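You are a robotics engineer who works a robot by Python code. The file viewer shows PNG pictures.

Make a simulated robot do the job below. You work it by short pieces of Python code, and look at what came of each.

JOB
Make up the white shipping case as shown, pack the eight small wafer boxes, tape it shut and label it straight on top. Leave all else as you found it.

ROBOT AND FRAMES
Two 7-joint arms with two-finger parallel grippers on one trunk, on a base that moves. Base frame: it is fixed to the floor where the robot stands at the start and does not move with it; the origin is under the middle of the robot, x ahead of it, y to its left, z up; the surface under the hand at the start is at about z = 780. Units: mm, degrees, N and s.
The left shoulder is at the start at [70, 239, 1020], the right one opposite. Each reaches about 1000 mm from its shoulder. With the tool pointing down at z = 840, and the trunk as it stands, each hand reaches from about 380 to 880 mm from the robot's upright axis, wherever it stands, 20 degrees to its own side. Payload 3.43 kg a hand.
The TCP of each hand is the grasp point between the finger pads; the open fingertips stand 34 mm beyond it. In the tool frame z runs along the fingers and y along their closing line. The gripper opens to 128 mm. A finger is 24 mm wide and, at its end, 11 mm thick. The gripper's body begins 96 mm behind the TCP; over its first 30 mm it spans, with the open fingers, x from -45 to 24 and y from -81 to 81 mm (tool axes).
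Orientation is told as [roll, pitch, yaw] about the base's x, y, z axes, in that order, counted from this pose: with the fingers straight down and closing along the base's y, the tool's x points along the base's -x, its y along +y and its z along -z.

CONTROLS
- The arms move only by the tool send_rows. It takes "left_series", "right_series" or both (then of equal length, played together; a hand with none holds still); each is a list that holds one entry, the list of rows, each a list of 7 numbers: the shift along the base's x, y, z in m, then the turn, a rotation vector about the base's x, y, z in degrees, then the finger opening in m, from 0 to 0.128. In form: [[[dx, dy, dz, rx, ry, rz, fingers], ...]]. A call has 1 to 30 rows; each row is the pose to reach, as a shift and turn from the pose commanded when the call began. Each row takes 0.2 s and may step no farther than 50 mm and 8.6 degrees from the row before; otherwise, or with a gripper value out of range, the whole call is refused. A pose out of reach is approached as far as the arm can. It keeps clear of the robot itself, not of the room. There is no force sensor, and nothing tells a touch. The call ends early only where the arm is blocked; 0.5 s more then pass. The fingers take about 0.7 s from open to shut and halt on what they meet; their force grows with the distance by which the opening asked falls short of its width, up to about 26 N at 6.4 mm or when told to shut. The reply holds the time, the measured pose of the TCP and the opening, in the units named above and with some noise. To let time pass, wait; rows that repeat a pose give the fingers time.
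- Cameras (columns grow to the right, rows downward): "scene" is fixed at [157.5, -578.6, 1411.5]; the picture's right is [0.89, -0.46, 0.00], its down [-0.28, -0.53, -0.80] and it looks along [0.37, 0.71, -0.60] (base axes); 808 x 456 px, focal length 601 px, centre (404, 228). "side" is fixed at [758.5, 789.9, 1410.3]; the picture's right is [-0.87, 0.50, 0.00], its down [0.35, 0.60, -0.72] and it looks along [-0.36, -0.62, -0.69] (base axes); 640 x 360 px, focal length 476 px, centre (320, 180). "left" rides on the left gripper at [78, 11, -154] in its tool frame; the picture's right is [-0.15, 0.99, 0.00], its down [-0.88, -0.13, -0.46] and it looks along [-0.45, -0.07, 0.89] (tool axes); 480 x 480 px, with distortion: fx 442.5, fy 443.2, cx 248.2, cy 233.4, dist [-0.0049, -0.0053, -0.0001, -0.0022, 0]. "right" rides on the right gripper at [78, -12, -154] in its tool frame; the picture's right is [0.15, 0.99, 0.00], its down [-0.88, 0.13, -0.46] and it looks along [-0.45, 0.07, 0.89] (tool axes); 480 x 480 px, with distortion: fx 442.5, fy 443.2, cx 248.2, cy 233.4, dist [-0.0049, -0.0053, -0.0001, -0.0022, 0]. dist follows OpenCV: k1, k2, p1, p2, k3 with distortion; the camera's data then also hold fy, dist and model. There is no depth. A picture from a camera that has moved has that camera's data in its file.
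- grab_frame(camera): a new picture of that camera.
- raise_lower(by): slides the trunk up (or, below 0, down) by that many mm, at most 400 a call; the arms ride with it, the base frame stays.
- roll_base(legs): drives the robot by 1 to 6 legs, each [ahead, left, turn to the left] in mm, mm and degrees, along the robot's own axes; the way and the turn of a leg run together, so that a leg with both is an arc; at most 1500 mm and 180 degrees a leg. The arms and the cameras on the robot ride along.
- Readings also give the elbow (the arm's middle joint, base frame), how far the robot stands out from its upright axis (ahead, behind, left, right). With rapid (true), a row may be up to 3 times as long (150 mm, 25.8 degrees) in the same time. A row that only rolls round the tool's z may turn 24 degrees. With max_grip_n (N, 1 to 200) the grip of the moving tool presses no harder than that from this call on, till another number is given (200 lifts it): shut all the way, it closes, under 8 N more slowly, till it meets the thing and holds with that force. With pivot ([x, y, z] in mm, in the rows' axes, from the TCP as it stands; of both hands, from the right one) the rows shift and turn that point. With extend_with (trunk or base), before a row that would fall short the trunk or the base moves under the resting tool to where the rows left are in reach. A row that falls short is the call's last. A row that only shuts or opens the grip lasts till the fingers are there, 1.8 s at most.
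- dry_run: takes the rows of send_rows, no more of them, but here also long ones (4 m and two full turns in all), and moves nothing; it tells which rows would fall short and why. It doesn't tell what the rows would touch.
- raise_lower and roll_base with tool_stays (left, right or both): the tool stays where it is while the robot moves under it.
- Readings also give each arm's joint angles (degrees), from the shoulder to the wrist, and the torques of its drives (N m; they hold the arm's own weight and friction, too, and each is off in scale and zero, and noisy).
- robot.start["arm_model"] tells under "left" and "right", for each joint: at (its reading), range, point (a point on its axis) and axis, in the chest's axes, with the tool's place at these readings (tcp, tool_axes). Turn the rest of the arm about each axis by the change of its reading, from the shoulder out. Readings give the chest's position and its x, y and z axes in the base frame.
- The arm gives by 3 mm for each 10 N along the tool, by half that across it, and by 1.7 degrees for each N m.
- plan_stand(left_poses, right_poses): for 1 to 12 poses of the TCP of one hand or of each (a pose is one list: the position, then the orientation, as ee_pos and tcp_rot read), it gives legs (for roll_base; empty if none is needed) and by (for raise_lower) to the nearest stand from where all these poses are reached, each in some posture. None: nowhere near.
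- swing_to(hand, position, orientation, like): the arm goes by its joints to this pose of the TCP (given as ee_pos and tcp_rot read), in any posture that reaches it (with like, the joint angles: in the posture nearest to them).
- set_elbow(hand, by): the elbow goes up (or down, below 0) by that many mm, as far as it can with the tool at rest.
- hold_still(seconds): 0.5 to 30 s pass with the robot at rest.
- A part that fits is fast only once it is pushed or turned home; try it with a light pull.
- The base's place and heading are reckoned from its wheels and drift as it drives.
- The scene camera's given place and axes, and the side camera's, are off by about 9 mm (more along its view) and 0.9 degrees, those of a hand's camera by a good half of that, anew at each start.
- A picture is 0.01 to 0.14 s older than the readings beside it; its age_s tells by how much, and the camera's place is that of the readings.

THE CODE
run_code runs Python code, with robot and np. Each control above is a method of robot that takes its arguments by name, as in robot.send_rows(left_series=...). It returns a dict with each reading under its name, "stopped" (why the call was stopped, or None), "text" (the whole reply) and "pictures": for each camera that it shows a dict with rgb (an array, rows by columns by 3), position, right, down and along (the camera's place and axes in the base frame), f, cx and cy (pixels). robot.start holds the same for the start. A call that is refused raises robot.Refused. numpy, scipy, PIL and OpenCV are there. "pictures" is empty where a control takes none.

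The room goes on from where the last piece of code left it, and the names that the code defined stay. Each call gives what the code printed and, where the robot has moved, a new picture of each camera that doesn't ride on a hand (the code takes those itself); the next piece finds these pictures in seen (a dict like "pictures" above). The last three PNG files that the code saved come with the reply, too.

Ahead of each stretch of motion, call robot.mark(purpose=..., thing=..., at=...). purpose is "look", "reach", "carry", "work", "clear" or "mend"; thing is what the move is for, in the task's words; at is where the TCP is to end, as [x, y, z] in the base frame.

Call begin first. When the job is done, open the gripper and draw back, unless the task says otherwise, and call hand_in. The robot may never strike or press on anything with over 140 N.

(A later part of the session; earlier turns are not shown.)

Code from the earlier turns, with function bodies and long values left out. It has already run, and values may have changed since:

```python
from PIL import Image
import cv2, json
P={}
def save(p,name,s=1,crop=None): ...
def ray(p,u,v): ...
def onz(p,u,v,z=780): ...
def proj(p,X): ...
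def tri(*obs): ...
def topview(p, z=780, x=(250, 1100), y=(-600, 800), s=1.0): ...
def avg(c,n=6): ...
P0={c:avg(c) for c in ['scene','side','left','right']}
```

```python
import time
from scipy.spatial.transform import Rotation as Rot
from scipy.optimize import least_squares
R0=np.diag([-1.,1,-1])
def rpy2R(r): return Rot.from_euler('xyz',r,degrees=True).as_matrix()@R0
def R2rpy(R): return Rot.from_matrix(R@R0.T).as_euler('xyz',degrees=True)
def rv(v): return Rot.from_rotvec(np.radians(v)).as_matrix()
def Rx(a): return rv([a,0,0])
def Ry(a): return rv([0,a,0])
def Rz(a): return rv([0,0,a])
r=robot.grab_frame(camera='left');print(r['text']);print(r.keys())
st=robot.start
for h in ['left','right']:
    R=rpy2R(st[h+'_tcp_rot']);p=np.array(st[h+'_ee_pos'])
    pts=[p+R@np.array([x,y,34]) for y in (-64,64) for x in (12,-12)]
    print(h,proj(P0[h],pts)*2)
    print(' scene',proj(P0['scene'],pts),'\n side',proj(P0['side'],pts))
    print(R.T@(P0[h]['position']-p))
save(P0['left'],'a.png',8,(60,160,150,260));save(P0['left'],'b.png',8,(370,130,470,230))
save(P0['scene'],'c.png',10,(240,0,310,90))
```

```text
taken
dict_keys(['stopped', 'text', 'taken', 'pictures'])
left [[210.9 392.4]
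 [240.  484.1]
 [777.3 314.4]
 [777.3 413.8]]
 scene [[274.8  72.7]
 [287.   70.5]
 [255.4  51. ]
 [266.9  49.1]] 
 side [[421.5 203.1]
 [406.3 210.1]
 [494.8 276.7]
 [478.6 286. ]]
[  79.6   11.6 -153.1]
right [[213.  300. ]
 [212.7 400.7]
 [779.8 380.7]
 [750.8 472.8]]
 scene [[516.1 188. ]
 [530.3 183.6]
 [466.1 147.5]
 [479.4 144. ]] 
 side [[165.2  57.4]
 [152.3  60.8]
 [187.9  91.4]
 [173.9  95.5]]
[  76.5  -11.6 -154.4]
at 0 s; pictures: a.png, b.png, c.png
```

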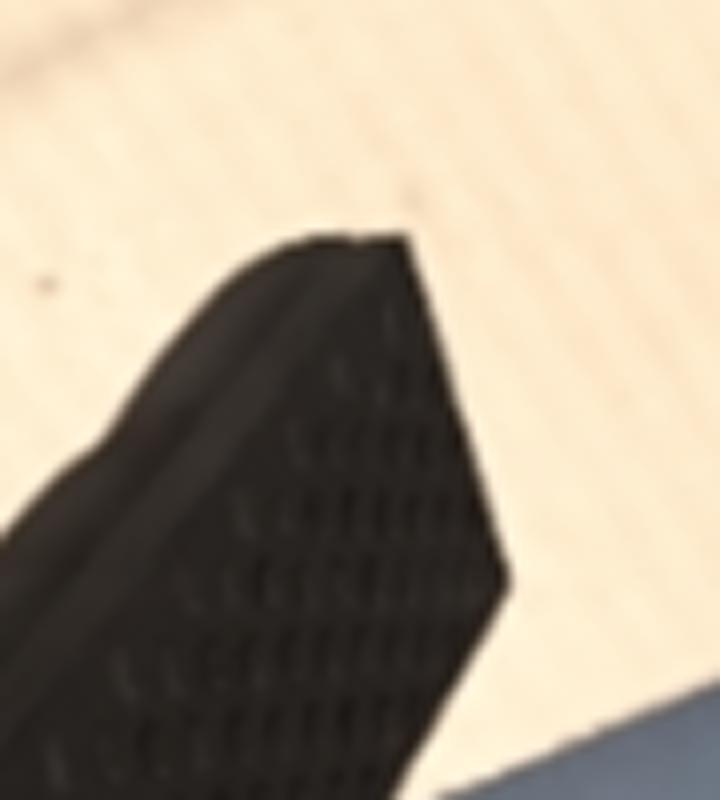

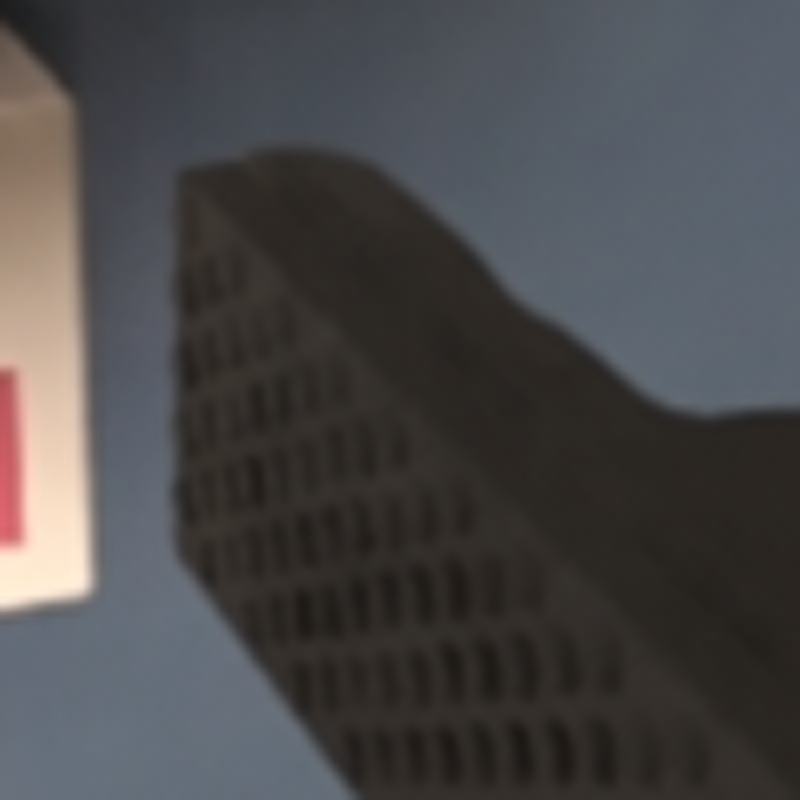

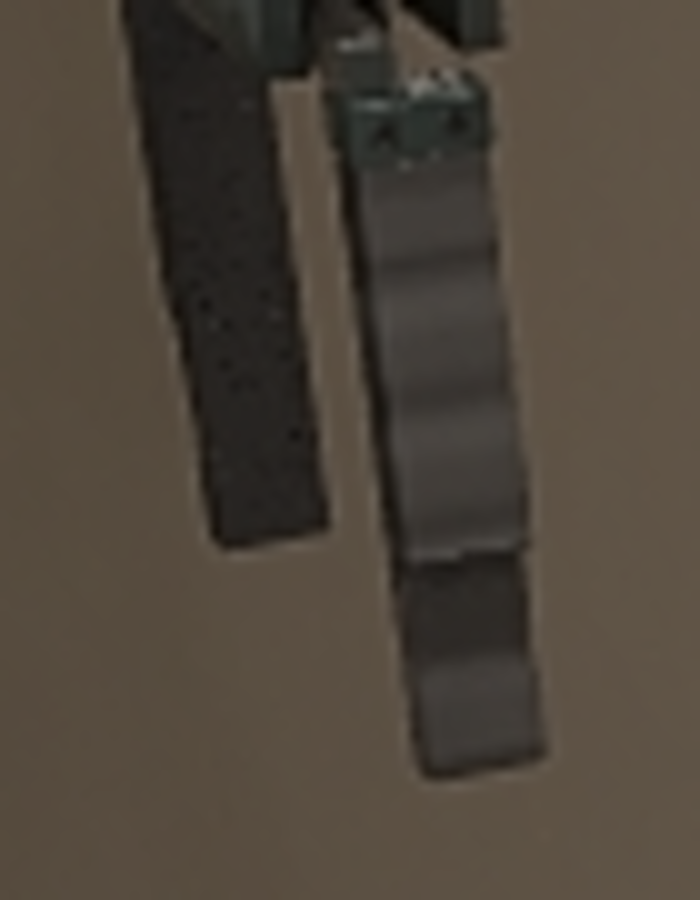

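```python
def sheet(items,name,r=10,s=12,cols=6):
    tiles=[]
    for lab,p,u,v in items:
        a=p['rgb'];M=np.array([[1/s,0,u-r-0.5+0.5/s],[0,1/s,v-r-0.5+0.5/s]])
        t=cv2.warpAffine(a,M,(2*r*s,2*r*s),flags=cv2.INTER_CUBIC|cv2.WARP_INVERSE_MAP)
        t=np.ascontiguousarray(t)
        c=r*s
        for d in ((1,0),(-1,0),(0,1),(0,-1)):
            cv2.line(t,(c+d[0]*5,c+d[1]*5),(c+d[0]*22,c+d[1]*22),(0,255,0),1)
        cv2.putText(t,f'{lab} {u:.1f},{v:.1f}',(2,14),0,0.45,(255,255,0),1);cv2.rectangle(t,(0,0),(2*c-1,2*c-1),(255,255,255),1)
        tiles.append(t)
    while len(tiles)%cols: tiles.append(np.zeros_like(tiles[0]))
    Image.fromarray(np.vstack([np.hstack(tiles[i:i+cols]) for i in range(0,len(tiles),cols)])).save(name)
O={'scene':{'FL':(333,144.5),'FSo':(391.5,173.3),'FSi':(356,191.5),'NSi':(305,217),'NSo':(260,239),'NL':(207,198.5),'TblNL':(156,152),
  'Lp+':(261.8,54.7),'Lp-':(272.9,52.8),'Rp+':(466.5,145.5),'Rp-':(481,143.5),'roller':(443,133.7),'hub':(418.3,110.5),'b3a':(459.5,161),'b3b':(486,159.5),'b2a':(285.5,110.5),'b2b':(307.5,105),'b2c':(327.5,125.5),'b2d':(305,131.5),'b1a':(209,134.5),'b1b':(247,114),'b1c':(264.5,118),'b1d':(227.5,141.5)},
 'side':{'FL':(361.25,322.1),'FSo':(272.5,249.8),'FSi':(312.5,218.1),'NSi':(357.9,182.3),'NSo':(388.1,157.8),'NL':(472.3,208.1),'TblNL':(615,304),'FR':(176,174.4),'NR':(294,103.5),'FRn':(216,150),'FLn':(401.9,282),
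  'Lm+':(425,201.5),'Lm-':(410.4,208.6),'roller':(195.3,281),'hub':(221.7,351.5),'b3a':(151,247.3),'b3b':(186,243),'b2c':(373.8,324.3),'b2d':(404.3,306),'b1b':(509,277.5),'b1c':(541,288),'cardL':(221,146.5)},
 'left':{'FL':(218,215),'FLn':(167.5,120),'b2a':(379,139.5),'b2b':(381,204),'b2c':(243,225),'b2d':(232,166),'b1b':(352,71.5),'b1c':(413.5,17.5),'Lm+':(111,189.3),'Lm-':(123.8,232.5),'Lp+':(392.5,151.5),'Lp-':(392,199.5)},
 'right':{'FR':(300.5,183),'FRn':(286,68.5),'Rm+':(111,157.5),'Rm-':(110.5,205),'Rp+':(395,195.5),'Rp-':(380.5,240),'cardL':(278,45.5)}}
sheet([(k,P0['scene'],*v) for k,v in O['scene'].items()],'a.png')
sheet([(k,P0['side'],*v) for k,v in O['side'].items()],'b.png')
sheet([(k,P0[c],*v) for c in('left','right') for k,v in O[c].items()],'c.png')
for i in range(4):
    p=robot.grab_frame(camera='right')['pictures']['right'];print(p['position'],p['along']*1000)
```

```text
[ 548.2   18.3 1152.1] [ 450.7   66.4 -890.3]
[ 548.2   18.3 1152.1] [ 450.7   66.4 -890.3]
[ 548.2   18.3 1152.1] [ 450.7   66.4 -890.3]
[ 548.2   18.3 1152.1] [ 450.7   66.4 -890.3]
at 0 s; pictures: a.png, b.png, c.png
```

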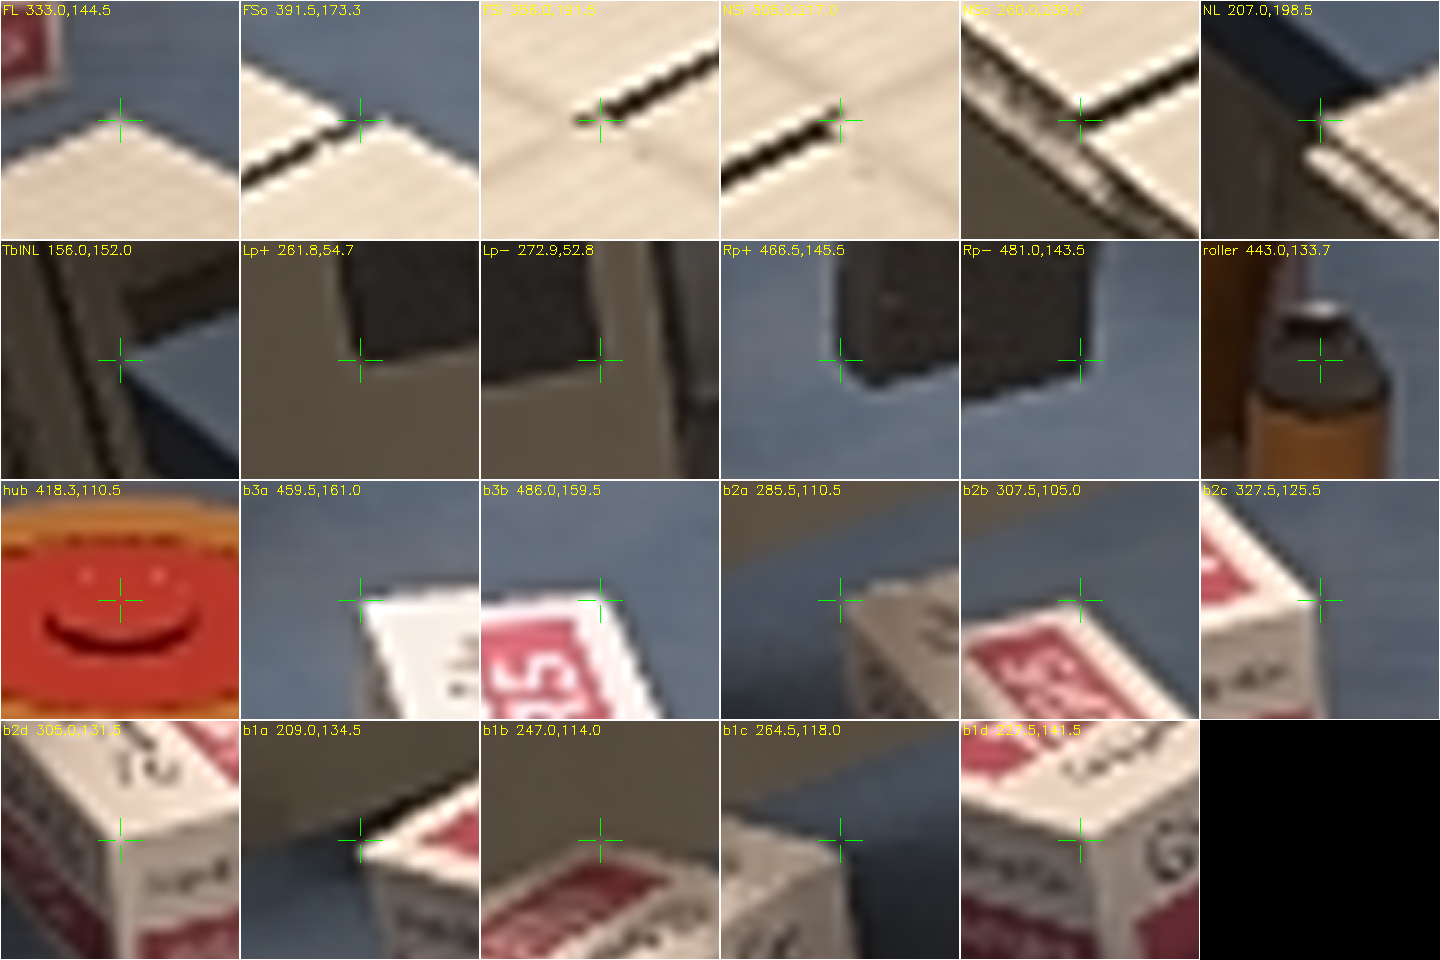

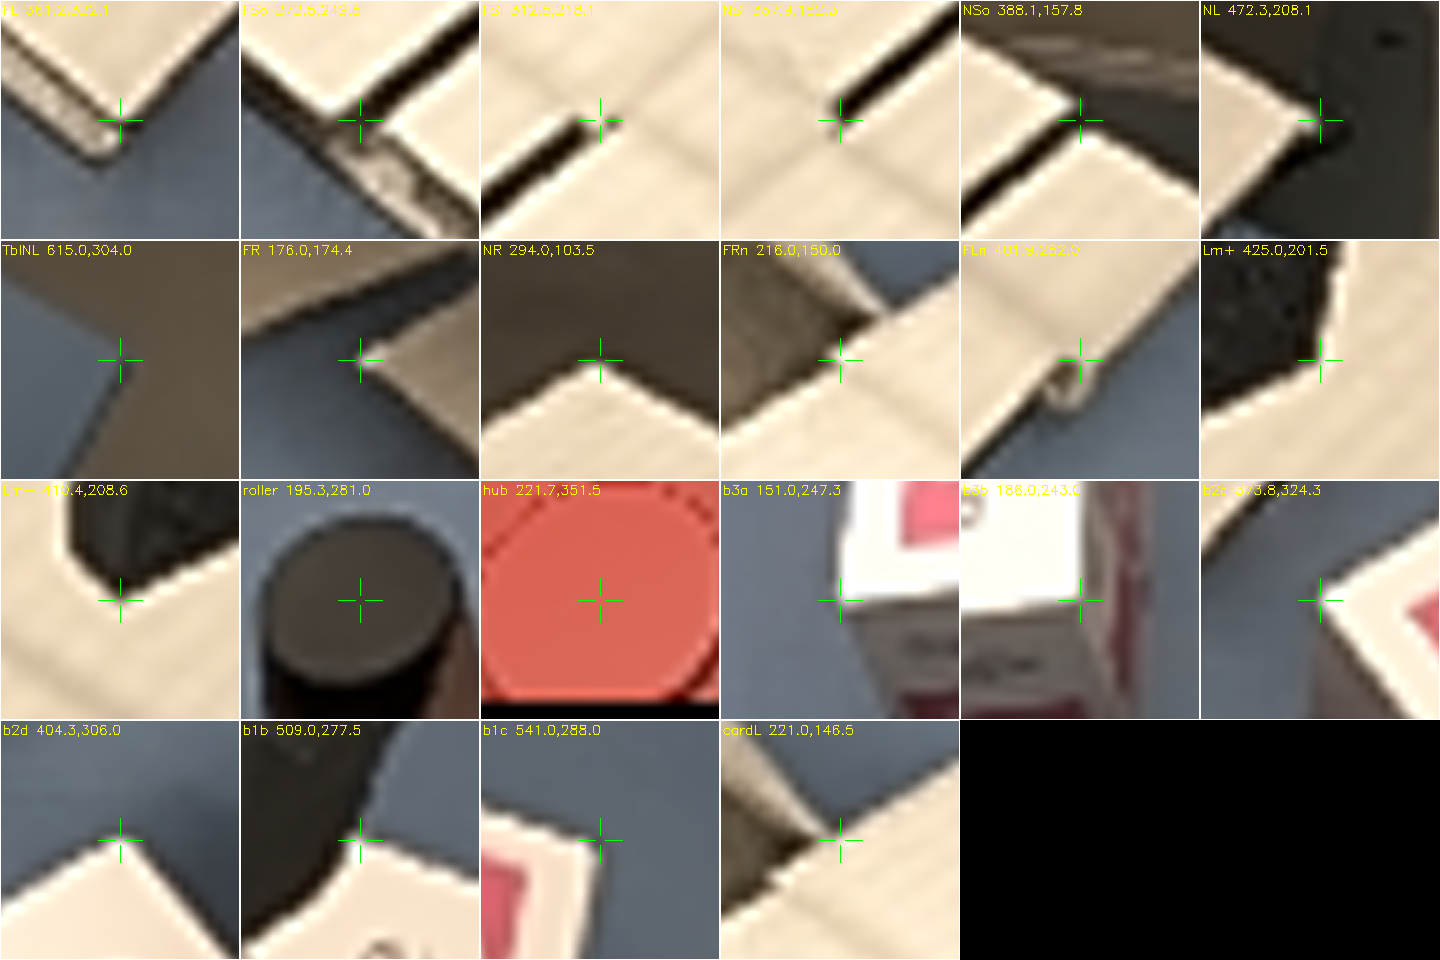

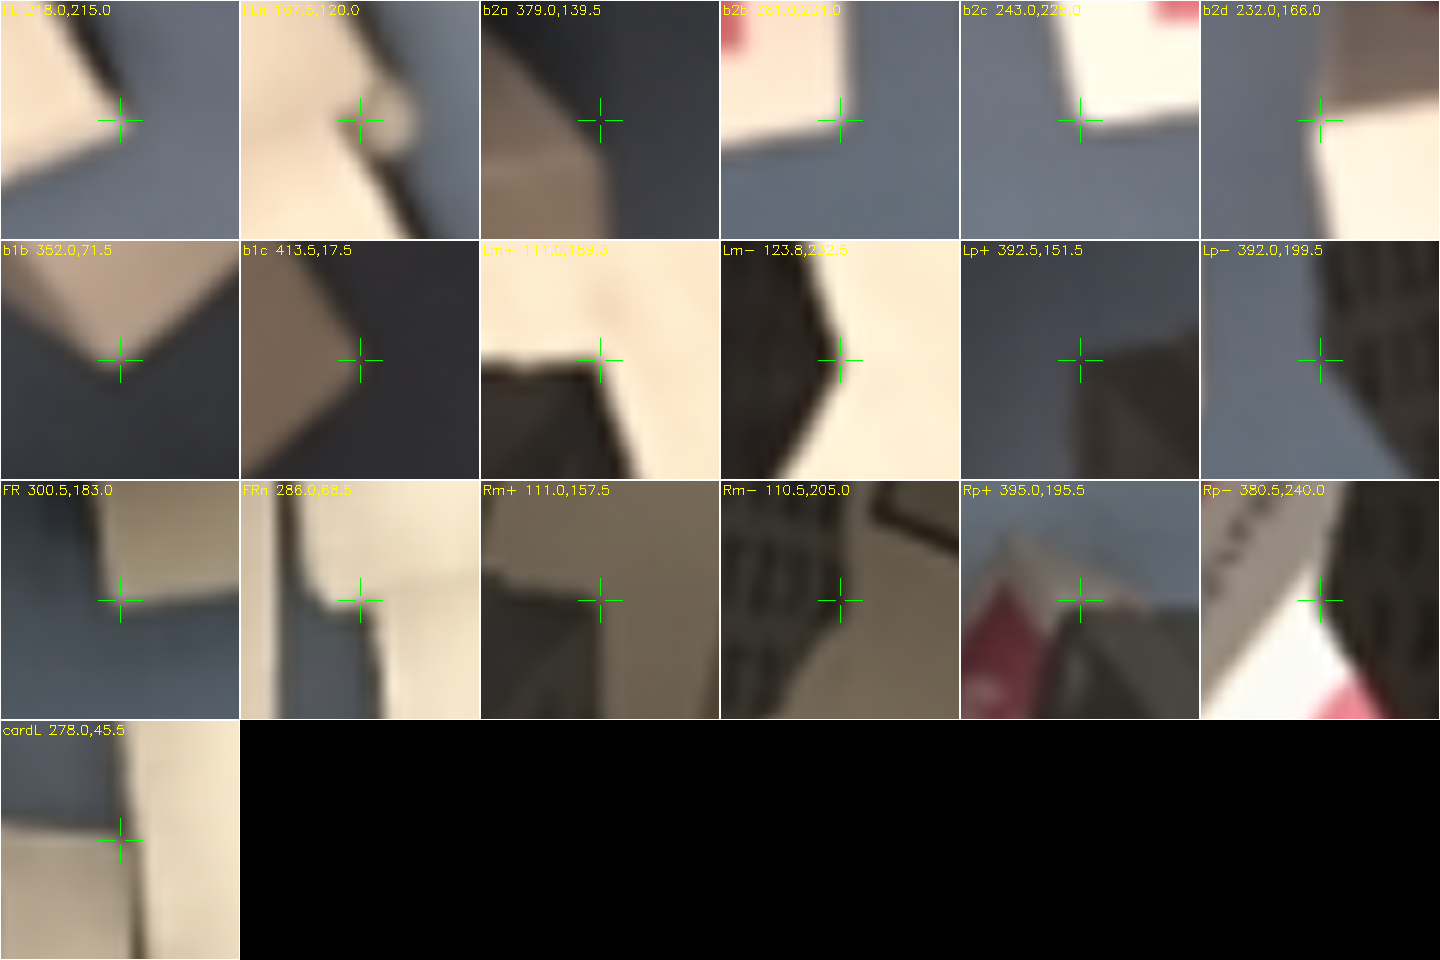

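```python
np.set_printoptions(precision=3,suppress=True)
for h in ['left','right']:
    R=rpy2R(st[h+'_tcp_rot']);print(R.T@P0[h]['right'],R.T@P0[h]['down'],R.T@P0[h]['along'])
np.set_printoptions(precision=1,suppress=True)
def camR(p): 
    M=np.stack([p['right'],p['down'],p['along']],1);u,_,vt=np.linalg.svd(M);return u@vt
def mount(h):
    s=1 if h=='left' else -1
    a=np.radians(8.45)*s;t=np.radians(27.15)
    right=np.array([-np.sin(a),np.cos(a),0]);e=np.array([np.cos(a),np.sin(a),0])
    along=-np.sin(t)*e+np.array([0,0,np.cos(t)]);down=np.cross(along,right)
    return np.array([78.05,11.6*s,-153.8]),np.stack([right,down,along],1)
def tool_of_cam(p,h):
    mp,mR=mount(h);R=camR(p)@mR.T;return p['position']-R@mp,R
def corr(p,c):
    R=camR(p);q=dict(p);q['position']=p['position']+R@c[:3];R=R@rv(c[3:6])
    q['right'],q['down'],q['along']=R.T;return q
def toolcam(h,p):
    mp,mR=mount(h);q=dict(p);q['position']=mp;q['right'],q['down'],q['along']=mR.T;return q
O['scene'].update({'Rp+':(469.5,148),'Rp-':(482,145),'FSi':(355,192),'NSi':(305,216.8),'b2a':(285.5,111),'roller':(443,134.3)})
O['side']['b3a'],O['side']['b3b']=(186.3,243.3),(151,247.5)
O['side']['b1d']=O['side'].pop('b1b');O['side']['b1a']=O['side'].pop('b1c');O['side']['FLn']=(400.8,281.3);O['side']['TblNL']=(616,304.3)
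O['left']['b1b'],O['left']['b1c']=(414,17.5),(351.5,72.5);O['left']['b2a']=(379.5,142);O['left']['FLn']=(165.5,119.5);O['left']['Lp+']=(392.3,152)
O['right'].update({'Rm+':(111,157.3),'Rp+':(393.5,196),'FR':(299.8,184),'FRn':(287,69.3)});O['right'].pop('cardL');O['side'].pop('cardL')
TIP={'p+':(12,1),'p-':(-12,1),'m+':(12,-1),'m-':(-12,-1)}
def tippt(k,w=128,hw=12): x,s=TIP[k[1:]];return np.array([x*hw/12,s*w/2,34.])
names=sorted({k for c in O for k in O[c] if k[1:] not in TIP and sum(k in O[d] for d in O)>1})
X0=np.array([tri(*[(P0[c],*O[c][k]) for c in O if k in O[c]])[0] for k in names])
cams=['scene','side','left','right']
sig={'scene':[6,6,10,.6,.6,.6],'side':[6,6,10,.6,.6,.6],'left':[3,3,5,.35,.35,.35],'right':[3,3,5,.35,.35,.35]}
tp={h:tool_of_cam(P0[h],h) for h in('left','right')};print(tp['left'][0],R2rpy(tp['left'][1]),tp['right'][0],R2rpy(tp['right'][1]))
def res(x,pr=False):
    C=dict(zip(cams,x[:24].reshape(4,6)));X=dict(zip(names,x[25:].reshape(-1,3)));out=[]
    for c in cams:
        out+=list(C[c]/sig[c]);q=corr(P0[c],C[c])
        for k,uv in O[c].items():
            if k[1:] in TIP:
                h='left' if k[0]=='L' else 'right'
                if c==h: e=proj(corr(toolcam(h,P0[h]),C[c]),tippt(k,128,x[24]))-uv
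                else: e=proj(q,tp[h][0]+tp[h][1]@tippt(k,128,x[24]))-uv
            elif k in X: e=proj(q,X[k])-uv
            else: continue
            if pr and np.abs(e).max()>1: print(c,k,e)
            out+=list(e/0.7)
    out.append((x[24]-12)/0.5)
    return np.array(out)
s=least_squares(res,np.r_[np.zeros(24),12,X0.ravel()],loss='soft_l1');res(s.x,True)
CAL=dict(zip(cams,s.x[:24].reshape(4,6)));LM=dict(zip(names,s.x[25:].reshape(-1,3)))
print(CAL,s.x[24])
for k in LM: print(k,LM[k])
```

```text
[-0.144  0.99   0.   ] [-0.879 -0.128 -0.46 ] [-0.455 -0.066  0.888]
[ 0.147  0.989 -0.002] [-0.88   0.13  -0.457] [-0.452  0.07   0.889]
[ 451.   558.9 1002.7] [-0.1 -0.   0.2] [626.1  29.8 998.2] [-0.1  0.   0. ]
scene b1d [-2.3 -0.3]
{'scene': array([  3.4,   2. , -19.8,   0.1,  -0.5,  -0. ]), 'side': array([ 1.6,  0.2, -3.7, -0.1, -0.6,  0.4]), 'left': array([-1.4,  2.3, -1.2, -0.1, -0.1, -0.5]), 'right': array([-1.6,  0.1,  0.2,  0.2, -0.1,  0.2])} 11.422112141521175
FL [540.1 514.8 787.7]
FLn [448.4 486.2 786.5]
FR [675.8  80.3 792.5]
FRn [585.3  52.3 793.5]
FSi [504.3 308.4 791.8]
FSo [594.9 336.1 793.1]
NL [247.  426.6 785.9]
NSi [390.2 274.2 792.7]
NSo [300.3 246.8 792.5]
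TblNL [189.7 676.6 776.4]
b1a [299.2 614.1 821.7]
b1b [396.6 679.1 819.5]
b1c [426.4 634.4 822.6]
b1d [323.7 576.5 817.7]
b2a [481.5 655.1 818.7]
b2b [533.6 655.5 821.5]
b2c [538.1 539.5 819.9]
b2d [485.3 538.  819.3]
b3a [714.5 275.6 820.5]
b3b [764.7 256.1 820.8]
hub [732.6 481.9 837.6]
roller [726.4 362.1 836.1]
at 0 s; pictures: none, as the robot has not moved
```

```python
lib=r'''
import numpy as np, cv2
from scipy.spatial.transform import Rotation as Rot, Slerp
AM=robot.start['arm_model']
def _rot(a,t):
    K=np.array([[0,-a[2],a[1]],[a[2],0,-a[0]],[-a[1],a[0],0]]);return np.eye(3)+np.sin(t)*K+(1-np.cos(t))*K@K
ARM={}
for h in('left','right'):
    m=AM[h];ax=np.array(m['axis']);ax/=np.linalg.norm(ax,axis=1)[:,None]
    T=np.array(m['tool_axes']).T;u_,_,v_=np.linalg.svd(T)
    ARM[h]=dict(at=np.array(m['at']),lo=np.array(m['range'])[:,0],hi=np.array(m['range'])[:,1],pt=np.array(m['point']),ax=ax,tcp=np.array(m['tcp']),R=u_@v_)
def fk(h,q,ch=None):
    m=ARM[h];R=np.eye(3) if ch is None else ch[1].copy();t=np.zeros(3) if ch is None else ch[0].copy();pts=[];axs=[]
    for i in range(7):
        pts.append(R@m['pt'][i]+t);axs.append(R@m['ax'][i])
        Ri=_rot(m['ax'][i],np.radians(q[i]-m['at'][i]));t=t+R@(m['pt'][i]-Ri@m['pt'][i]);R=R@Ri
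    return R@m['tcp']+t,R@m['R'],np.array(pts),np.array(axs)
def ik(h,p,R,q0,ch,n=60,null=0.02):
    m=ARM[h];q=np.array(q0,float);mid=(m['lo']+m['hi'])/2;hr=(m['hi']-m['lo'])/2
    for it in range(n):
        pp,RR,pts,axs=fk(h,q,ch)
        e=np.r_[(p-pp)/300,Rot.from_matrix(R@RR.T).as_rotvec()]
        if it>3 and np.abs(e).max()<3e-4: break
        J=np.vstack([np.cross(axs,pp-pts).T/300,axs.T])
        x=(q-mid)/hr;W=np.ones(7)
        for k in range(3):
            Jw=J*W;Ji=Jw.T@np.linalg.inv(Jw@Jw.T+1e-4*np.eye(6))
            dq=W*(Ji@e)
            if it<12: dq+=W*((np.eye(7)-Ji@Jw)@(-null*6*x**5*W))
            bad=((q<=m['lo']+.01)&(dq<0))|((q>=m['hi']-.01)&(dq>0))
            if not bad.any(): break
            W[bad]=0
        s=np.abs(dq).max()
        if s>0.25: dq*=0.25/s
        q=np.clip(q+np.degrees(dq),m['lo'],m['hi'])
    pp,RR,pts,axs=fk(h,q,ch)
    return q,np.linalg.norm(p-pp)+5*np.degrees(Rot.from_matrix(R@RR.T).magnitude()),pts
def margin(h,q): return min((q-ARM[h]['lo']).min(),(ARM[h]['hi']-q).min())
'''
exec(lib)
TA=16.7;TO=np.array([300.3,246.8,0]);RT=Rz(TA)
def W(u,v,z): return TO+RT@np.array([u,v,z],float)
def Tf(p): return RT.T@(np.array(p,float)-TO)
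def chest(u,v,z=1020,head=0): return (W(u,v,z),Rz(TA+head))
def frame(z,x):
    z=np.array(z,float);z/=np.linalg.norm(z);x=np.array(x,float);x=x-z*(x@z);x/=np.linalg.norm(x);return np.stack([x,np.cross(z,x),z],1)
ch0=(np.array(st['chest position']),np.array(st['chest axes']).T)
for h in('left','right'):
    p,R,pts,axs=fk(h,st[h+'_joint angles'],ch0);print(p,R2rpy(R),st[h+'_ee_pos'],pts[3],pts[5])
    print(np.linalg.norm(pts[3]-pts[1]),np.linalg.norm(pts[5]-pts[3]))
for k in LM: print(k,Tf(LM[k]))
sc=corr(P0['scene'],CAL['scene']);sd=corr(P0['side'],CAL['side'])
for uv in [(156,152),(211,195.7),(412,351),(516,438)]: print('edge sc',Tf(onz(sc,*uv,779)))
for uv in [(616,304.3),(466,218),(280,108),(137,27)]: print('edge sd',Tf(onz(sd,*uv,779)))
print('blade',tri((sc,442.9,129.4),(sd,194.2,296.7)))
print('robot',Tf([-6.4,-1.2,0]))
```

```text
[ 447.5  557.3 1005.5] [ 0.  -0.2 -0. ] [452.0, 558.8, 1003.0] [ 160.6  653.7 1089.3] [ 446.6  557.1 1241.5]
429.60699638621526 338.171561233022
[ 621.3   28.  1000.2] [ 0.  -0.1 -0. ] [624.4, 29.4, 997.5] [ 489.4 -256.2 1107.9] [ 620.7   27.8 1236.2]
429.62758876471923 338.225509889998
FL [306.7 187.8 787.7]
FLn [210.7 186.8 786.5]
FR [ 311.8 -267.4  792.5]
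FRn [ 217.1 -268.1  793.5]
FSi [213.1   0.4 791.8]
FSo [307.8   0.9 793.1]
NL [  0.6 187.5 785.9]
NSi [ 93.9   0.4 792.7]
NSo [ -0.   -0.  792.5]
TblNL [ 17.6 443.5 776.4]
b1a [104.5 352.1 821.7]
b1b [216.5 386.4 819.5]
b1c [232.2 335.1 822.6]
b1d [117.1 309.1 817.7]
b2a [290.9 339.1 818.7]
b2b [340.9 324.4 821.5]
b2c [311.9 212.  819.9]
b2d [260.9 225.7 819.3]
b3a [405.  -91.5 820.5]
b3b [ 447.5 -124.5  820.8]
hub [481.6 101.  837.6]
roller [441.2 -12.  836.1]
edge sc [ 15.9 439.4 779. ]
edge sc [ 15.3 201.  779. ]
edge sc [  19.7 -353.2  779. ]
edge sc [  13.7 -540.9  779. ]
edge sd [ 20.3 443.2 779. ]
edge sd [ 22.1 189.5 779. ]
edge sd [  17.8 -293.6  779. ]
edge sd [  24.4 -892.   779. ]
blade (array([737.5, 384.2, 834.3]), [1.4, 1.4])
robot [-365.  -149.4    0. ]
at 0 s; pictures: none, as the robot has not moved
```

```python
U=np.array([1.,0,0]);V=np.array([0,1.,0]);Z=np.array([0,0,1.])
CL,CW,CH,FLP=271.,190.,119.,96.
def sm(x): x=np.clip(x,0,1);return x*x*(3-2*x)
def sleeve(theta,pitch,yaw,mid,bl=110,br=135,dl=17,dr=28,xl=1,xr=1):
    # mid: centre of the sleeve's bottom opening (flap tips) in T frame
    Rk=Rz(yaw)@Ry(pitch);a,b,n=Rk@U,-(Rk@V),Rk@Z
    t=np.radians(theta);e=CW*(np.cos(t)*b+np.sin(t)*n)
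    A=np.array(mid)-(CL*b+e)/2
    pl=A+bl*b+(dl-34)*a;pr=A+e+br*b+(dr-34)*a
    cs=[A,A+e,A+e+CL*b,A+CL*b]
    return (pl,frame(a,xl*b)),(pr,frame(a,xr*b)),np.array(cs+[c+312*a for c in cs])
def openpath(n=24,endmid=(180,40),xl=1,thend=90):
    out=[]
    for s in np.linspace(0,1,n+1):
        th=8+(thend-8)*sm(s/0.6);pi=90*sm((s-0.05)/0.7);ya=-90*sm((s-0.4)/0.6)
        k=sm(s/0.9);mid=np.array([-2+(endmid[0]+2)*k,-40+(endmid[1]+40)*sm(s/0.6),0.])
        c=sleeve(th,pi,ya,mid)[2];mid[2]=781+25*sm(s/0.2)-c[:,2].min()
        out.append(sleeve(th,pi,ya,mid,xl=xl))
    return out
def TW(pose): return (W(*pose[0]),RT@pose[1])
def interp(a,b,n):
    sl=Slerp([0,1],Rot.from_matrix([a[1],b[1]]))
    return [(a[0]+(b[0]-a[0])*s,sl(s).as_matrix()) for s in np.linspace(0,1,n+1)[1:]]
def track(h,poses,q,chs):
    out=[]
    for i,ps in enumerate(poses):
        ch=chs[i] if isinstance(chs,list) else chs
        q,e,pts=ik(h,*ps,q,ch);out.append((q.copy(),e,pts))
    return out
path=openpath()
t0=time.time()
for ub in(-480,-540,-600):
  for dz in(0,120,240):
    ch=chest(ub,-20,1020+dz);line=f'{ub} {dz} '
    for i,h in enumerate(('left','right')):
        q0=np.array(st[h+'_joint angles']);s0=fk(h,q0,ch)[:2]
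        ps=[TW(x[i]) for x in path];pre=(ps[0][0]-RT@U*50,ps[0][1])
        tr=track(h,interp(s0,pre,16)+ps,q0,ch)
        line+=f'| {h} err {max(t[1] for t in tr[:17]):.0f} {max(t[1] for t in tr[17:]):.0f} jump {max(np.abs(tr[j+1][0]-tr[j][0]).max() for j in range(len(tr)-1)):.0f} q {tr[16][0].round()} {tr[-1][0].round()} '
    print(line)
print(time.time()-t0)
```

```text
-480 0 | left err 162 386 jump 153 q [-23.  -9. -25. 143. -36. -34. 103.] [ 136.  -23.  137.   53. -136.  -99.  -15.] | right err 139 355 jump 40 q [ 116.  -23. -147.  144. -132.  115.  -85.] [ 122.    6.  -96.   53.  -62.  107. -131.] 
-480 120 | left err 100 360 jump 144 q [-20.   9. -34. 125. -74. -36. 156.] [ 134.  -23.  147.   66. -140.  -83.  -18.] | right err 187 313 jump 29 q [ 102.  -23. -147.  134. -132.  115.  -90.] [ 113.   12.  -96.   70.  -68.   97. -122.] 
-480 240 | left err 301 281 jump 141 q [-36.   3. -16. 109. -93. -19. 172.] [ 125.  -23.  147.   71. -136.  -73.  -22.] | right err 208 222 jump 29 q [  76.   -4. -147.  113. -164.  115. -115.] [ 105.   15.  -99.   78.  -75.   88. -118.] 
-540 0 | left err 119 302 jump 151 q [-10.  -3. -26. 137. -39. -43. 113.] [ 118.  -10.  109.    9. -108. -115.    2.] | right err 108 482 jump 31 q [ 108.    1. -147.  139. -164.  115. -114.] [ 118.   -8.  -94.   18.  -73.  114. -151.] 
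-540 120 | left err 66 300 jump 142 q [  1.  22. -51. 121. -67. -57. 164.] [ 124.  -23.  134.   50. -131.  -91.  -15.] | right err 152 398 jump 29 q [  92.   -1. -147.  125. -164.  115. -115.] [ 109.    5.  -92.   51.  -75.  102. -134.] 
-540 240 | left err 226 236 jump 71 q [-21.   9. -27. 103. -84. -29. 172.] [  86.  -23.   53.   48.  -62. -115.  -18.] | right err 171 362 jump 29 q [  77.   -4. -147.  107. -164.  115. -116.] [ 100.    9.  -93.   61.  -80.   93. -128.] 
-600 0 | left err 70 246 jump 142 q [ 16.  21. -50. 130. -46. -68. 147.] [ 117.   -6.   95.    2.  -93. -115.    5.] | right err 75 651 jump 29 q [ 106.    1. -147.  131. -164.  115. -115.] [ 116.   -5.  -85.   21.  -83.  113. -151.] 
-600 120 | left err 29 225 jump 80 q [  3.  17. -43. 114. -62. -49. 160.] [ 107.   -7.   77.    2.  -74. -107.    5.] | right err 115 494 jump 29 q [  91.   -2. -147.  118. -164.  115. -116.] [ 106.   -7.  -83.   20.  -89.  107. -152.] 
-600 240 | left err 162 175 jump 45 q [-14.   1. -21.  96. -85. -21. 172.] [  90.  -18.   54.   33.  -59. -109.  -10.] | right err 144 455 jump 31 q [  77.   -4. -147.  102. -164.  114. -116.] [  98.   -1.  -90.   35.  -85.   96. -144.] 
20.52639365196228
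at 0 s; pictures: none, as the robot has not moved
```

```python
lib2=r'''
def _vr(a,t):
    a=np.asarray(a,float);return Rot.from_rotvec(np.asarray(t)[...,None]*a).as_matrix()
def _dec(M,a1,a2,a3):
    # M = R(a1,t1) R(a2,t2) R(a3,t3), a1 perp a2, a2 perp a3; two solutions
    c=np.einsum('i,nij,j->n',a1,M,a3);A=a1@a3;B=a1@np.cross(a2,a3);r=np.hypot(A,B);ph=np.arctan2(B,A)
    d=np.arccos(np.clip(c/r,-1,1));out=[]
    for sg in(1,-1):
        t2=ph+sg*d;R2=_vr(a2,t2);x=R2@a3;y=M@a3
        t1=np.arctan2(np.cross(x,y)@a1,(x*y).sum(1)-(x@a1)*(y@a1))
        R3=np.transpose(_vr(a1,t1)@R2,(0,2,1))@M;y=R3@a2
        t3=np.arctan2(np.cross(a2,y)@a3,y@a2);out.append(np.degrees(np.stack([t1,t2,t3],1)))
    return out
for h in ARM:
    m=ARM[h];m['S']=m['pt'][1];m['wl']=m['R'].T@(m['pt'][5]-m['tcp'])
    m['q4']=np.linspace(m['lo'][3]+9,m['hi'][3],300)
    m['w4']=_vr(m['ax'][3],np.radians(m['q4']-m['at'][3]))@(m['pt'][5]-m['pt'][3])+m['pt'][3]-m['S'];m['d4']=np.linalg.norm(m['w4'],axis=1)
PH=np.arange(-180,180,5.)
def allik(h,p,R,ch,PH=PH):
    # returns q[branch(4),swivel,7], margin, elbow ; swivel 0 = elbow down, + = elbow out
    m=ARM[h];p=ch[1].T@(p-ch[0]);R=ch[1].T@R;w=p+R@m['wl']-m['S'];d=np.linalg.norm(w);n=len(PH)
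    if d>m['d4'].max() or d<m['d4'].min(): return np.zeros((4,n,7)),np.full((4,n),-99.),np.zeros((n,3))
    q4=np.interp(d,m['d4'][::-1],m['q4'][::-1]);R4=_rot(m['ax'][3],np.radians(q4-m['at'][3]));w0=R4@(m['pt'][5]-m['pt'][3])+m['pt'][3]-m['S']
    e0=m['pt'][3]-m['S'];F0=frame(w0,e0);F1=frame(w,[-0.02,0,-1]);sg=1 if h=='left' else -1
    Rs=F1@_vr([0,0,1],np.radians(PH*sg))@F0.T
    Mw=np.transpose(Rs@R4,(0,2,1))@(R@m['R'].T)
    Q=np.array([np.c_[a,np.full(n,q4-m['at'][3]),b]+m['at'] for a in _dec(Rs,*m['ax'][:3]) for b in _dec(Mw,*m['ax'][4:])])
    mid=(m['lo']+m['hi'])/2;Q=(Q-mid+180)%360-180+mid
    return Q,np.minimum(Q-m['lo'],m['hi']-Q).min(2),(Rs@e0+m['S'])@ch[1].T+ch[0]
def bestpath(h,poses,chs,q0=None,jump=32,phr=(-20,150)):
    ph=PH[(PH>=phr[0])&(PH<=phr[1])];prev=None;back=[];QS=[]
    for i,ps in enumerate(poses):
        Q,M,E=allik(h,*ps,chs[i] if isinstance(chs,list) else chs,ph);Q=Q.reshape(-1,7);M=M.ravel();QS.append((Q,M))
        if prev is None:
            val=M.copy()
            if q0 is not None: val[np.abs(Q-q0).max(1)>jump]=-99
            cost=np.zeros(len(M))
        else:
            D=np.abs(Q[:,None]-prev[None]);ok=D.max(2)<=jump
            sc_=np.where(ok,np.minimum(np.minimum(val[None],M[:,None]),15),-99);cc=cost[None]+(D**2).sum(2)
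            j=np.argmax(sc_-cc*1e-5,1);r=np.arange(len(M));val=sc_[r,j];cost=cc[r,j];back.append(j)
            if val.max()<=-99: return -99,i,None
        prev=Q
    j=np.argmax(val-cost*1e-5);v=val[j];idx=[j]
    for b in back[::-1]: idx.append(b[idx[-1]])
    idx=idx[::-1]
    return v,[ph[j%len(ph)] for j in idx],np.array([QS[i][0][j] for i,j in enumerate(idx)])
'''
exec(lib2)
for h in('left','right'):
    p,R=fk(h,st[h+'_joint angles'],ch0)[:2];Q,M,E=allik(h,p,R,ch0);d=np.abs(Q-st[h+'_joint angles']).max(2);i=np.unravel_index(d.argmin(),d.shape);print(h,i,PH[i[1]],Q[i],ARM[h]['d4'][[0,-1]])
for ub in(-480,-560,-640):
  for dz in(-120,0,120,240):
    ch=chest(ub,-20,1020+dz);line=f'{ub} {dz} '
    for xl in(1,-1):
      path=openpath(40,xl=xl)
      for i,h in enumerate(('left','right')):
        if h=='right' and xl==-1: continue
        ps=[TW(x[i]) for x in path];v,ph,Q=bestpath(h,ps,ch)
        line+=f'| {h}{xl} {v:.0f} '+(f'{ph}' if Q is None else f'{ph[0]} {ph[-1]} {Q[0].round().astype(int)} {Q[-1].round().astype(int)}')
    print(line)
```

```text
left (np.int64(3), np.int64(51)) 75.0 [ 137.2   78.4 -110.   101.2  104.5 -113.8   24.1] [767.7 311. ]
right (np.int64(2), np.int64(52)) 80.0 [ 100.9    6.6  -72.    74.8  -84.2  111.1 -109. ] [767.8 310.9]
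-480 -120 | left1 -99 1| right1 -99 1| left-1 -99 1
-480 0 | left1 -99 4| right1 -99 1| left-1 -99 4
-480 120 | left1 -99 9| right1 -99 7| left-1 -99 9
-480 240 | left1 -99 13| right1 -2 70.0 80.0 [  31   30 -104  110  -64  -96   15] [  92   14  -77   78   89 -104   64]| left-1 -99 13
-560 -120 | left1 -99 1| right1 -99 1| left-1 -99 1
-560 0 | left1 -99 8| right1 -99 22| left-1 -99 8
-560 120 | left1 -4 10.0 70.0 [ -7  12 -36 119 -65 -42 155] [ 101   10  -67   41   78 -114   30]| right1 -99 24| left-1 2 80.0 80.0 [  45   30 -105  119  -51  -99   10] [ 104   11  -77   41   88 -111 -149]
-560 240 | left1 -20 150.0 90.0 [  69   -8 -167   98 -177  121   76] [  98   17  -89   54  -86   98 -143]| right1 13 70.0 85.0 [ 31  30 -93 103 -61 -84  16] [  95    7  -83   54   90 -100   48]| left-1 7 80.0 75.0 [  38   26 -107   98  -57  -93   24] [  92   16  -73   54   81 -105 -143]
-640 -120 | left1 -99 25| right1 -99 17| left-1 -99 25
-640 0 | left1 -99 29| right1 -99 19| left-1 -99 29
-640 120 | left1 -99 32| right1 -99 21| left-1 -99 32
-640 240 | left1 -99 35| right1 -99 22| left-1 -99 35
at 0 s; pictures: none, as the robot has not moved
```

```python
TZ=779.
def gunpose(rc,lean,Rc=np.eye(3),Lg=205):
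    ax=np.cos(np.radians(lean))*Z+np.sin(np.radians(lean))*U
    return (np.array(rc)+Rc@(Lg*ax),Rc@frame(-V,ax))
def phase2(cu,cv,ang,top):
    Rc=Rz(ang);c=np.array([cu,cv,0.]);Pc=lambda a,b,z:c+Rc@np.array([a,b,z]);D={}
    t=[(-150,top-55,-35),(-150,top-20,-30),(-145,top+10,-10),(-130,top+12,15),(-100,top+12,35),(-50,top+12,40),(0,top+12,40),(50,top+12,40),(100,top+12,40),(135,top+12,50),(149,top-10,60),(149,top-55,65),(149,top-55,45),(149,top-55,25)]
    D['tape']=('left',[gunpose(Pc(a,0,z),l,Rc) for a,z,l in t])
    D['hold']=('right',[(Pc(60,-10,top+15),Rc@frame([0.2,1,-0.2],Z)),(Pc(30,-60,top+15),Rc@frame([0.2,1,-0.2],Z)),(Pc(0,-110,top+15),Rc@frame([0.2,1,-0.2],Z))])
    D['shortL']=('left',[(Pc(170,0,top+100),Rc@frame(-Z-0.2*U,U)),(Pc(130,0,top+70),Rc@frame(-Z-0.1*U,U)),(Pc(90,0,top),Rc@frame(-Z,U))])
    D['shortR']=('right',[(Pc(-170,0,top+100),Rc@frame(-Z+0.2*U,-U)),(Pc(-130,0,top+70),Rc@frame(-Z+0.1*U,-U)),(Pc(-90,0,top),Rc@frame(-Z,-U))])
    if top>950:
        D['flipL']=('left',[(Pc(0,129,z),Rc@Ry(a)@frame(-V,U)) for a,z in zip(np.linspace(0,-180,10),[935]+[990]*8+[840])])
        D['flipR']=('right',[(Pc(0,-129,z),Rc@Ry(a)@frame(V,U)) for a,z in zip(np.linspace(0,-180,10),[935]+[990]*8+[840])])
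    D['gun']=('left',[(np.array([465,195,z]),frame(-Z,V)) for z in(815,900)])
    return D
t0=time.time();rows=[]
for ang in(0,20):
 D=phase2(185,40,ang,994)
 for ub in(-320,-400):
  for vb in(-100,50,200):
   for dz in(-100,100,250,400):
    ch=chest(ub,vb,1020+dz)
    r={k:bestpath(h,[TW(p) for p in ps],ch,jump=45,phr=(30,120))[0] for k,(h,ps) in D.items()}
    print(ang,ub,vb,dz,{k:int(v) for k,v in r.items()})
print(time.time()-t0)
```

```text
0 -320 -100 -100 {'tape': -99, 'hold': 15, 'shortL': -99, 'shortR': 13, 'flipL': 15, 'flipR': 15, 'gun': 15}
0 -320 -100 100 {'tape': -99, 'hold': 15, 'shortL': 15, 'shortR': 15, 'flipL': 9, 'flipR': 15, 'gun': 15}
0 -320 -100 250 {'tape': -99, 'hold': 15, 'shortL': 15, 'shortR': 13, 'flipL': 8, 'flipR': 15, 'gun': 15}
0 -320 -100 400 {'tape': -99, 'hold': 15, 'shortL': 15, 'shortR': 14, 'flipL': -99, 'flipR': 15, 'gun': -99}
0 -320 50 -100 {'tape': -99, 'hold': 15, 'shortL': -99, 'shortR': 15, 'flipL': 15, 'flipR': 15, 'gun': 15}
0 -320 50 100 {'tape': -99, 'hold': 15, 'shortL': 14, 'shortR': 12, 'flipL': 13, 'flipR': 13, 'gun': 15}
0 -320 50 250 {'tape': -99, 'hold': 15, 'shortL': 15, 'shortR': 2, 'flipL': 8, 'flipR': 8, 'gun': 15}
0 -320 50 400 {'tape': -99, 'hold': 15, 'shortL': 15, 'shortR': 4, 'flipL': 15, 'flipR': 15, 'gun': -99}
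0 -320 200 -100 {'tape': -99, 'hold': 15, 'shortL': -99, 'shortR': 15, 'flipL': 15, 'flipR': 15, 'gun': -99}
0 -320 200 100 {'tape': -99, 'hold': 15, 'shortL': -99, 'shortR': 0, 'flipL': 15, 'flipR': 9, 'gun': 15}
0 -320 200 250 {'tape': -99, 'hold': 15, 'shortL': -99, 'shortR': -99, 'flipL': 15, 'flipR': 8, 'gun': -99}
0 -320 200 400 {'tape': -99, 'hold': 15, 'shortL': -99, 'shortR': -99, 'flipL': 15, 'flipR': -99, 'gun': -99}
0 -400 -100 -100 {'tape': -99, 'hold': 15, 'shortL': -99, 'shortR': 14, 'flipL': 15, 'flipR': 15, 'gun': -99}
0 -400 -100 100 {'tape': -99, 'hold': 15, 'shortL': -99, 'shortR': 15, 'flipL': 3, 'flipR': 15, 'gun': -99}
0 -400 -100 250 {'tape': -99, 'hold': 15, 'shortL': 15, 'shortR': 15, 'flipL': 7, 'flipR': 15, 'gun': -99}
0 -400 -100 400 {'tape': -99, 'hold': 15, 'shortL': 15, 'shortR': 15, 'flipL': -99, 'flipR': -99, 'gun': -99}
0 -400 50 -100 {'tape': -99, 'hold': 15, 'shortL': -99, 'shortR': 15, 'flipL': 15, 'flipR': 15, 'gun': -99}
0 -400 50 100 {'tape': -99, 'hold': 15, 'shortL': -99, 'shortR': 15, 'flipL': 12, 'flipR': 11, 'gun': -99}
0 -400 50 250 {'tape': -99, 'hold': 15, 'shortL': -99, 'shortR': 12, 'flipL': 7, 'flipR': 6, 'gun': -99}
0 -400 50 400 {'tape': -99, 'hold': 15, 'shortL': -99, 'shortR': 14, 'flipL': -99, 'flipR': -99, 'gun': -99}
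0 -400 200 -100 {'tape': -99, 'hold': 15, 'shortL': -99, 'shortR': 15, 'flipL': 15, 'flipR': 15, 'gun': -99}
0 -400 200 100 {'tape': -99, 'hold': 15, 'shortL': -99, 'shortR': 11, 'flipL': 15, 'flipR': 3, 'gun': -99}
0 -400 200 250 {'tape': -99, 'hold': 15, 'shortL': -99, 'shortR': 1, 'flipL': 15, 'flipR': 7, 'gun': -99}
0 -400 200 400 {'tape': -99, 'hold': 15, 'shortL': -99, 'shortR': 2, 'flipL': -99, 'flipR': -99, 'gun': -99}
20 -320 -100 -100 {'tape': -99, 'hold': 15, 'shortL': -7, 'shortR': 15, 'flipL': 15, 'flipR': 15, 'gun': 15}
20 -320 -100 100 {'tape': -99, 'hold': 15, 'shortL': 15, 'shortR': 15, 'flipL': 15, 'flipR': 8, 'gun': 15}
20 -320 -100 250 {'tape': -99, 'hold': 15, 'shortL': 15, 'shortR': 14, 'flipL': 8, 'flipR': 7, 'gun': 15}
20 -320 -100 400 {'tape': -99, 'hold': 15, 'shortL': 15, 'shortR': 15, 'flipL': 15, 'flipR': -99, 'gun': -99}
20 -320 50 -100 {'tape': -99, 'hold': 15, 'shortL': -99, 'shortR': 15, 'flipL': 3, 'flipR': 15, 'gun': 15}
20 -320 50 100 {'tape': -99, 'hold': 15, 'shortL': 15, 'shortR': 6, 'flipL': 7, 'flipR': 5, 'gun': 15}
20 -320 50 250 {'tape': -99, 'hold': 15, 'shortL': 15, 'shortR': -99, 'flipL': 15, 'flipR': 8, 'gun': 15}
20 -320 50 400 {'tape': -99, 'hold': 15, 'shortL': 15, 'shortR': -99, 'flipL': 15, 'flipR': -99, 'gun': -99}
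20 -320 200 -100 {'tape': 5, 'hold': 15, 'shortL': -99, 'shortR': 14, 'flipL': 1, 'flipR': 15, 'gun': -99}
20 -320 200 100 {'tape': -99, 'hold': 15, 'shortL': 12, 'shortR': 0, 'flipL': 5, 'flipR': 0, 'gun': 15}
20 -320 200 250 {'tape': -99, 'hold': 15, 'shortL': 15, 'shortR': -99, 'flipL': 15, 'flipR': 4, 'gun': -99}
20 -320 200 400 {'tape': -99, 'hold': 15, 'shortL': 15, 'shortR': -99, 'flipL': 15, 'flipR': -99, 'gun': -99}
20 -400 -100 -100 {'tape': -99, 'hold': 15, 'shortL': -99, 'shortR': 15, 'flipL': 15, 'flipR': 15, 'gun': -99}
20 -400 -100 100 {'tape': -99, 'hold': 15, 'shortL': 10, 'shortR': 15, 'flipL': 13, 'flipR': 7, 'gun': -99}
20 -400 -100 250 {'tape': -99, 'hold': 15, 'shortL': 15, 'shortR': 15, 'flipL': 10, 'flipR': -99, 'gun': -99}
20 -400 -100 400 {'tape': -99, 'hold': 15, 'shortL': 15, 'shortR': 15, 'flipL': 15, 'flipR': -99, 'gun': -99}
20 -400 50 -100 {'tape': -99, 'hold': 15, 'shortL': -99, 'shortR': 15, 'flipL': 15, 'flipR': 15, 'gun': -99}
20 -400 50 100 {'tape': -99, 'hold': 15, 'shortL': -99, 'shortR': 15, 'flipL': 15, 'flipR': 0, 'gun': -99}
20 -400 50 250 {'tape': -99, 'hold': 15, 'shortL': 15, 'shortR': 7, 'flipL': 15, 'flipR': -99, 'gun': -99}
20 -400 50 400 {'tape': -99, 'hold': 15, 'shortL': 15, 'shortR': 9, 'flipL': 15, 'flipR': -99, 'gun': -99}
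20 -400 200 -100 {'tape': 11, 'hold': 15, 'shortL': -99, 'shortR': 15, 'flipL': 15, 'flipR': 7, 'gun': -99}
20 -400 200 100 {'tape': 2, 'hold': 15, 'shortL': -99, 'shortR': 11, 'flipL': 15, 'flipR': 0, 'gun': -99}
20 -400 200 250 {'tape': -99, 'hold': 15, 'shortL': -99, 'shortR': 1, 'flipL': 15, 'flipR': -99, 'gun': -99}
20 -400 200 400 {'tape': -99, 'hold': 15, 'shortL': -99, 'shortR': 3, 'flipL': 15, 'flipR': -99, 'gun': -99}
4.41497278213501
at 0 s; pictures: none, as the robot has not moved
```

```python
print('cabinet leg',onz(sd,251,75,0),Tf(onz(sd,251,75,0)))
print('cabinet low edge',onz(sd,249,40,150),onz(sd,331,0,150),onz(sd,180,10,150))
print('leg in scene',onz(sc,170,221,0),Tf(onz(sc,170,221,0)))
for uv in[(478,185),(490,225),(380,153)]: print('base?',Tf(onz(sd,*uv,250)))
a=P0['side']['rgb'].astype(float);save(np.clip(255*(a/255)**0.55,0,255).astype(np.uint8),'a.png',2.5)
a=P0['scene']['rgb'].astype(float);save(np.clip(255*(a/255)**0.55,0,255).astype(np.uint8),'b.png',2)
```

```text
cabinet leg [  -37.2 -1402.7     0. ] [ -797.2 -1483.      0. ]
cabinet low edge [  -89.  -1505.1   150. ] [ -737.7 -1714.8   150. ] [  119.2 -2071.9   150. ]
leg in scene [ 194.9 1592.6    0. ] [ 285.7 1319.3    0. ]
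base? [-617.   -28.8  250. ]
base? [-482.5   92.   250. ]
base? [-521.1 -381.8  250. ]
at 0 s; pictures: a.png, b.png
```

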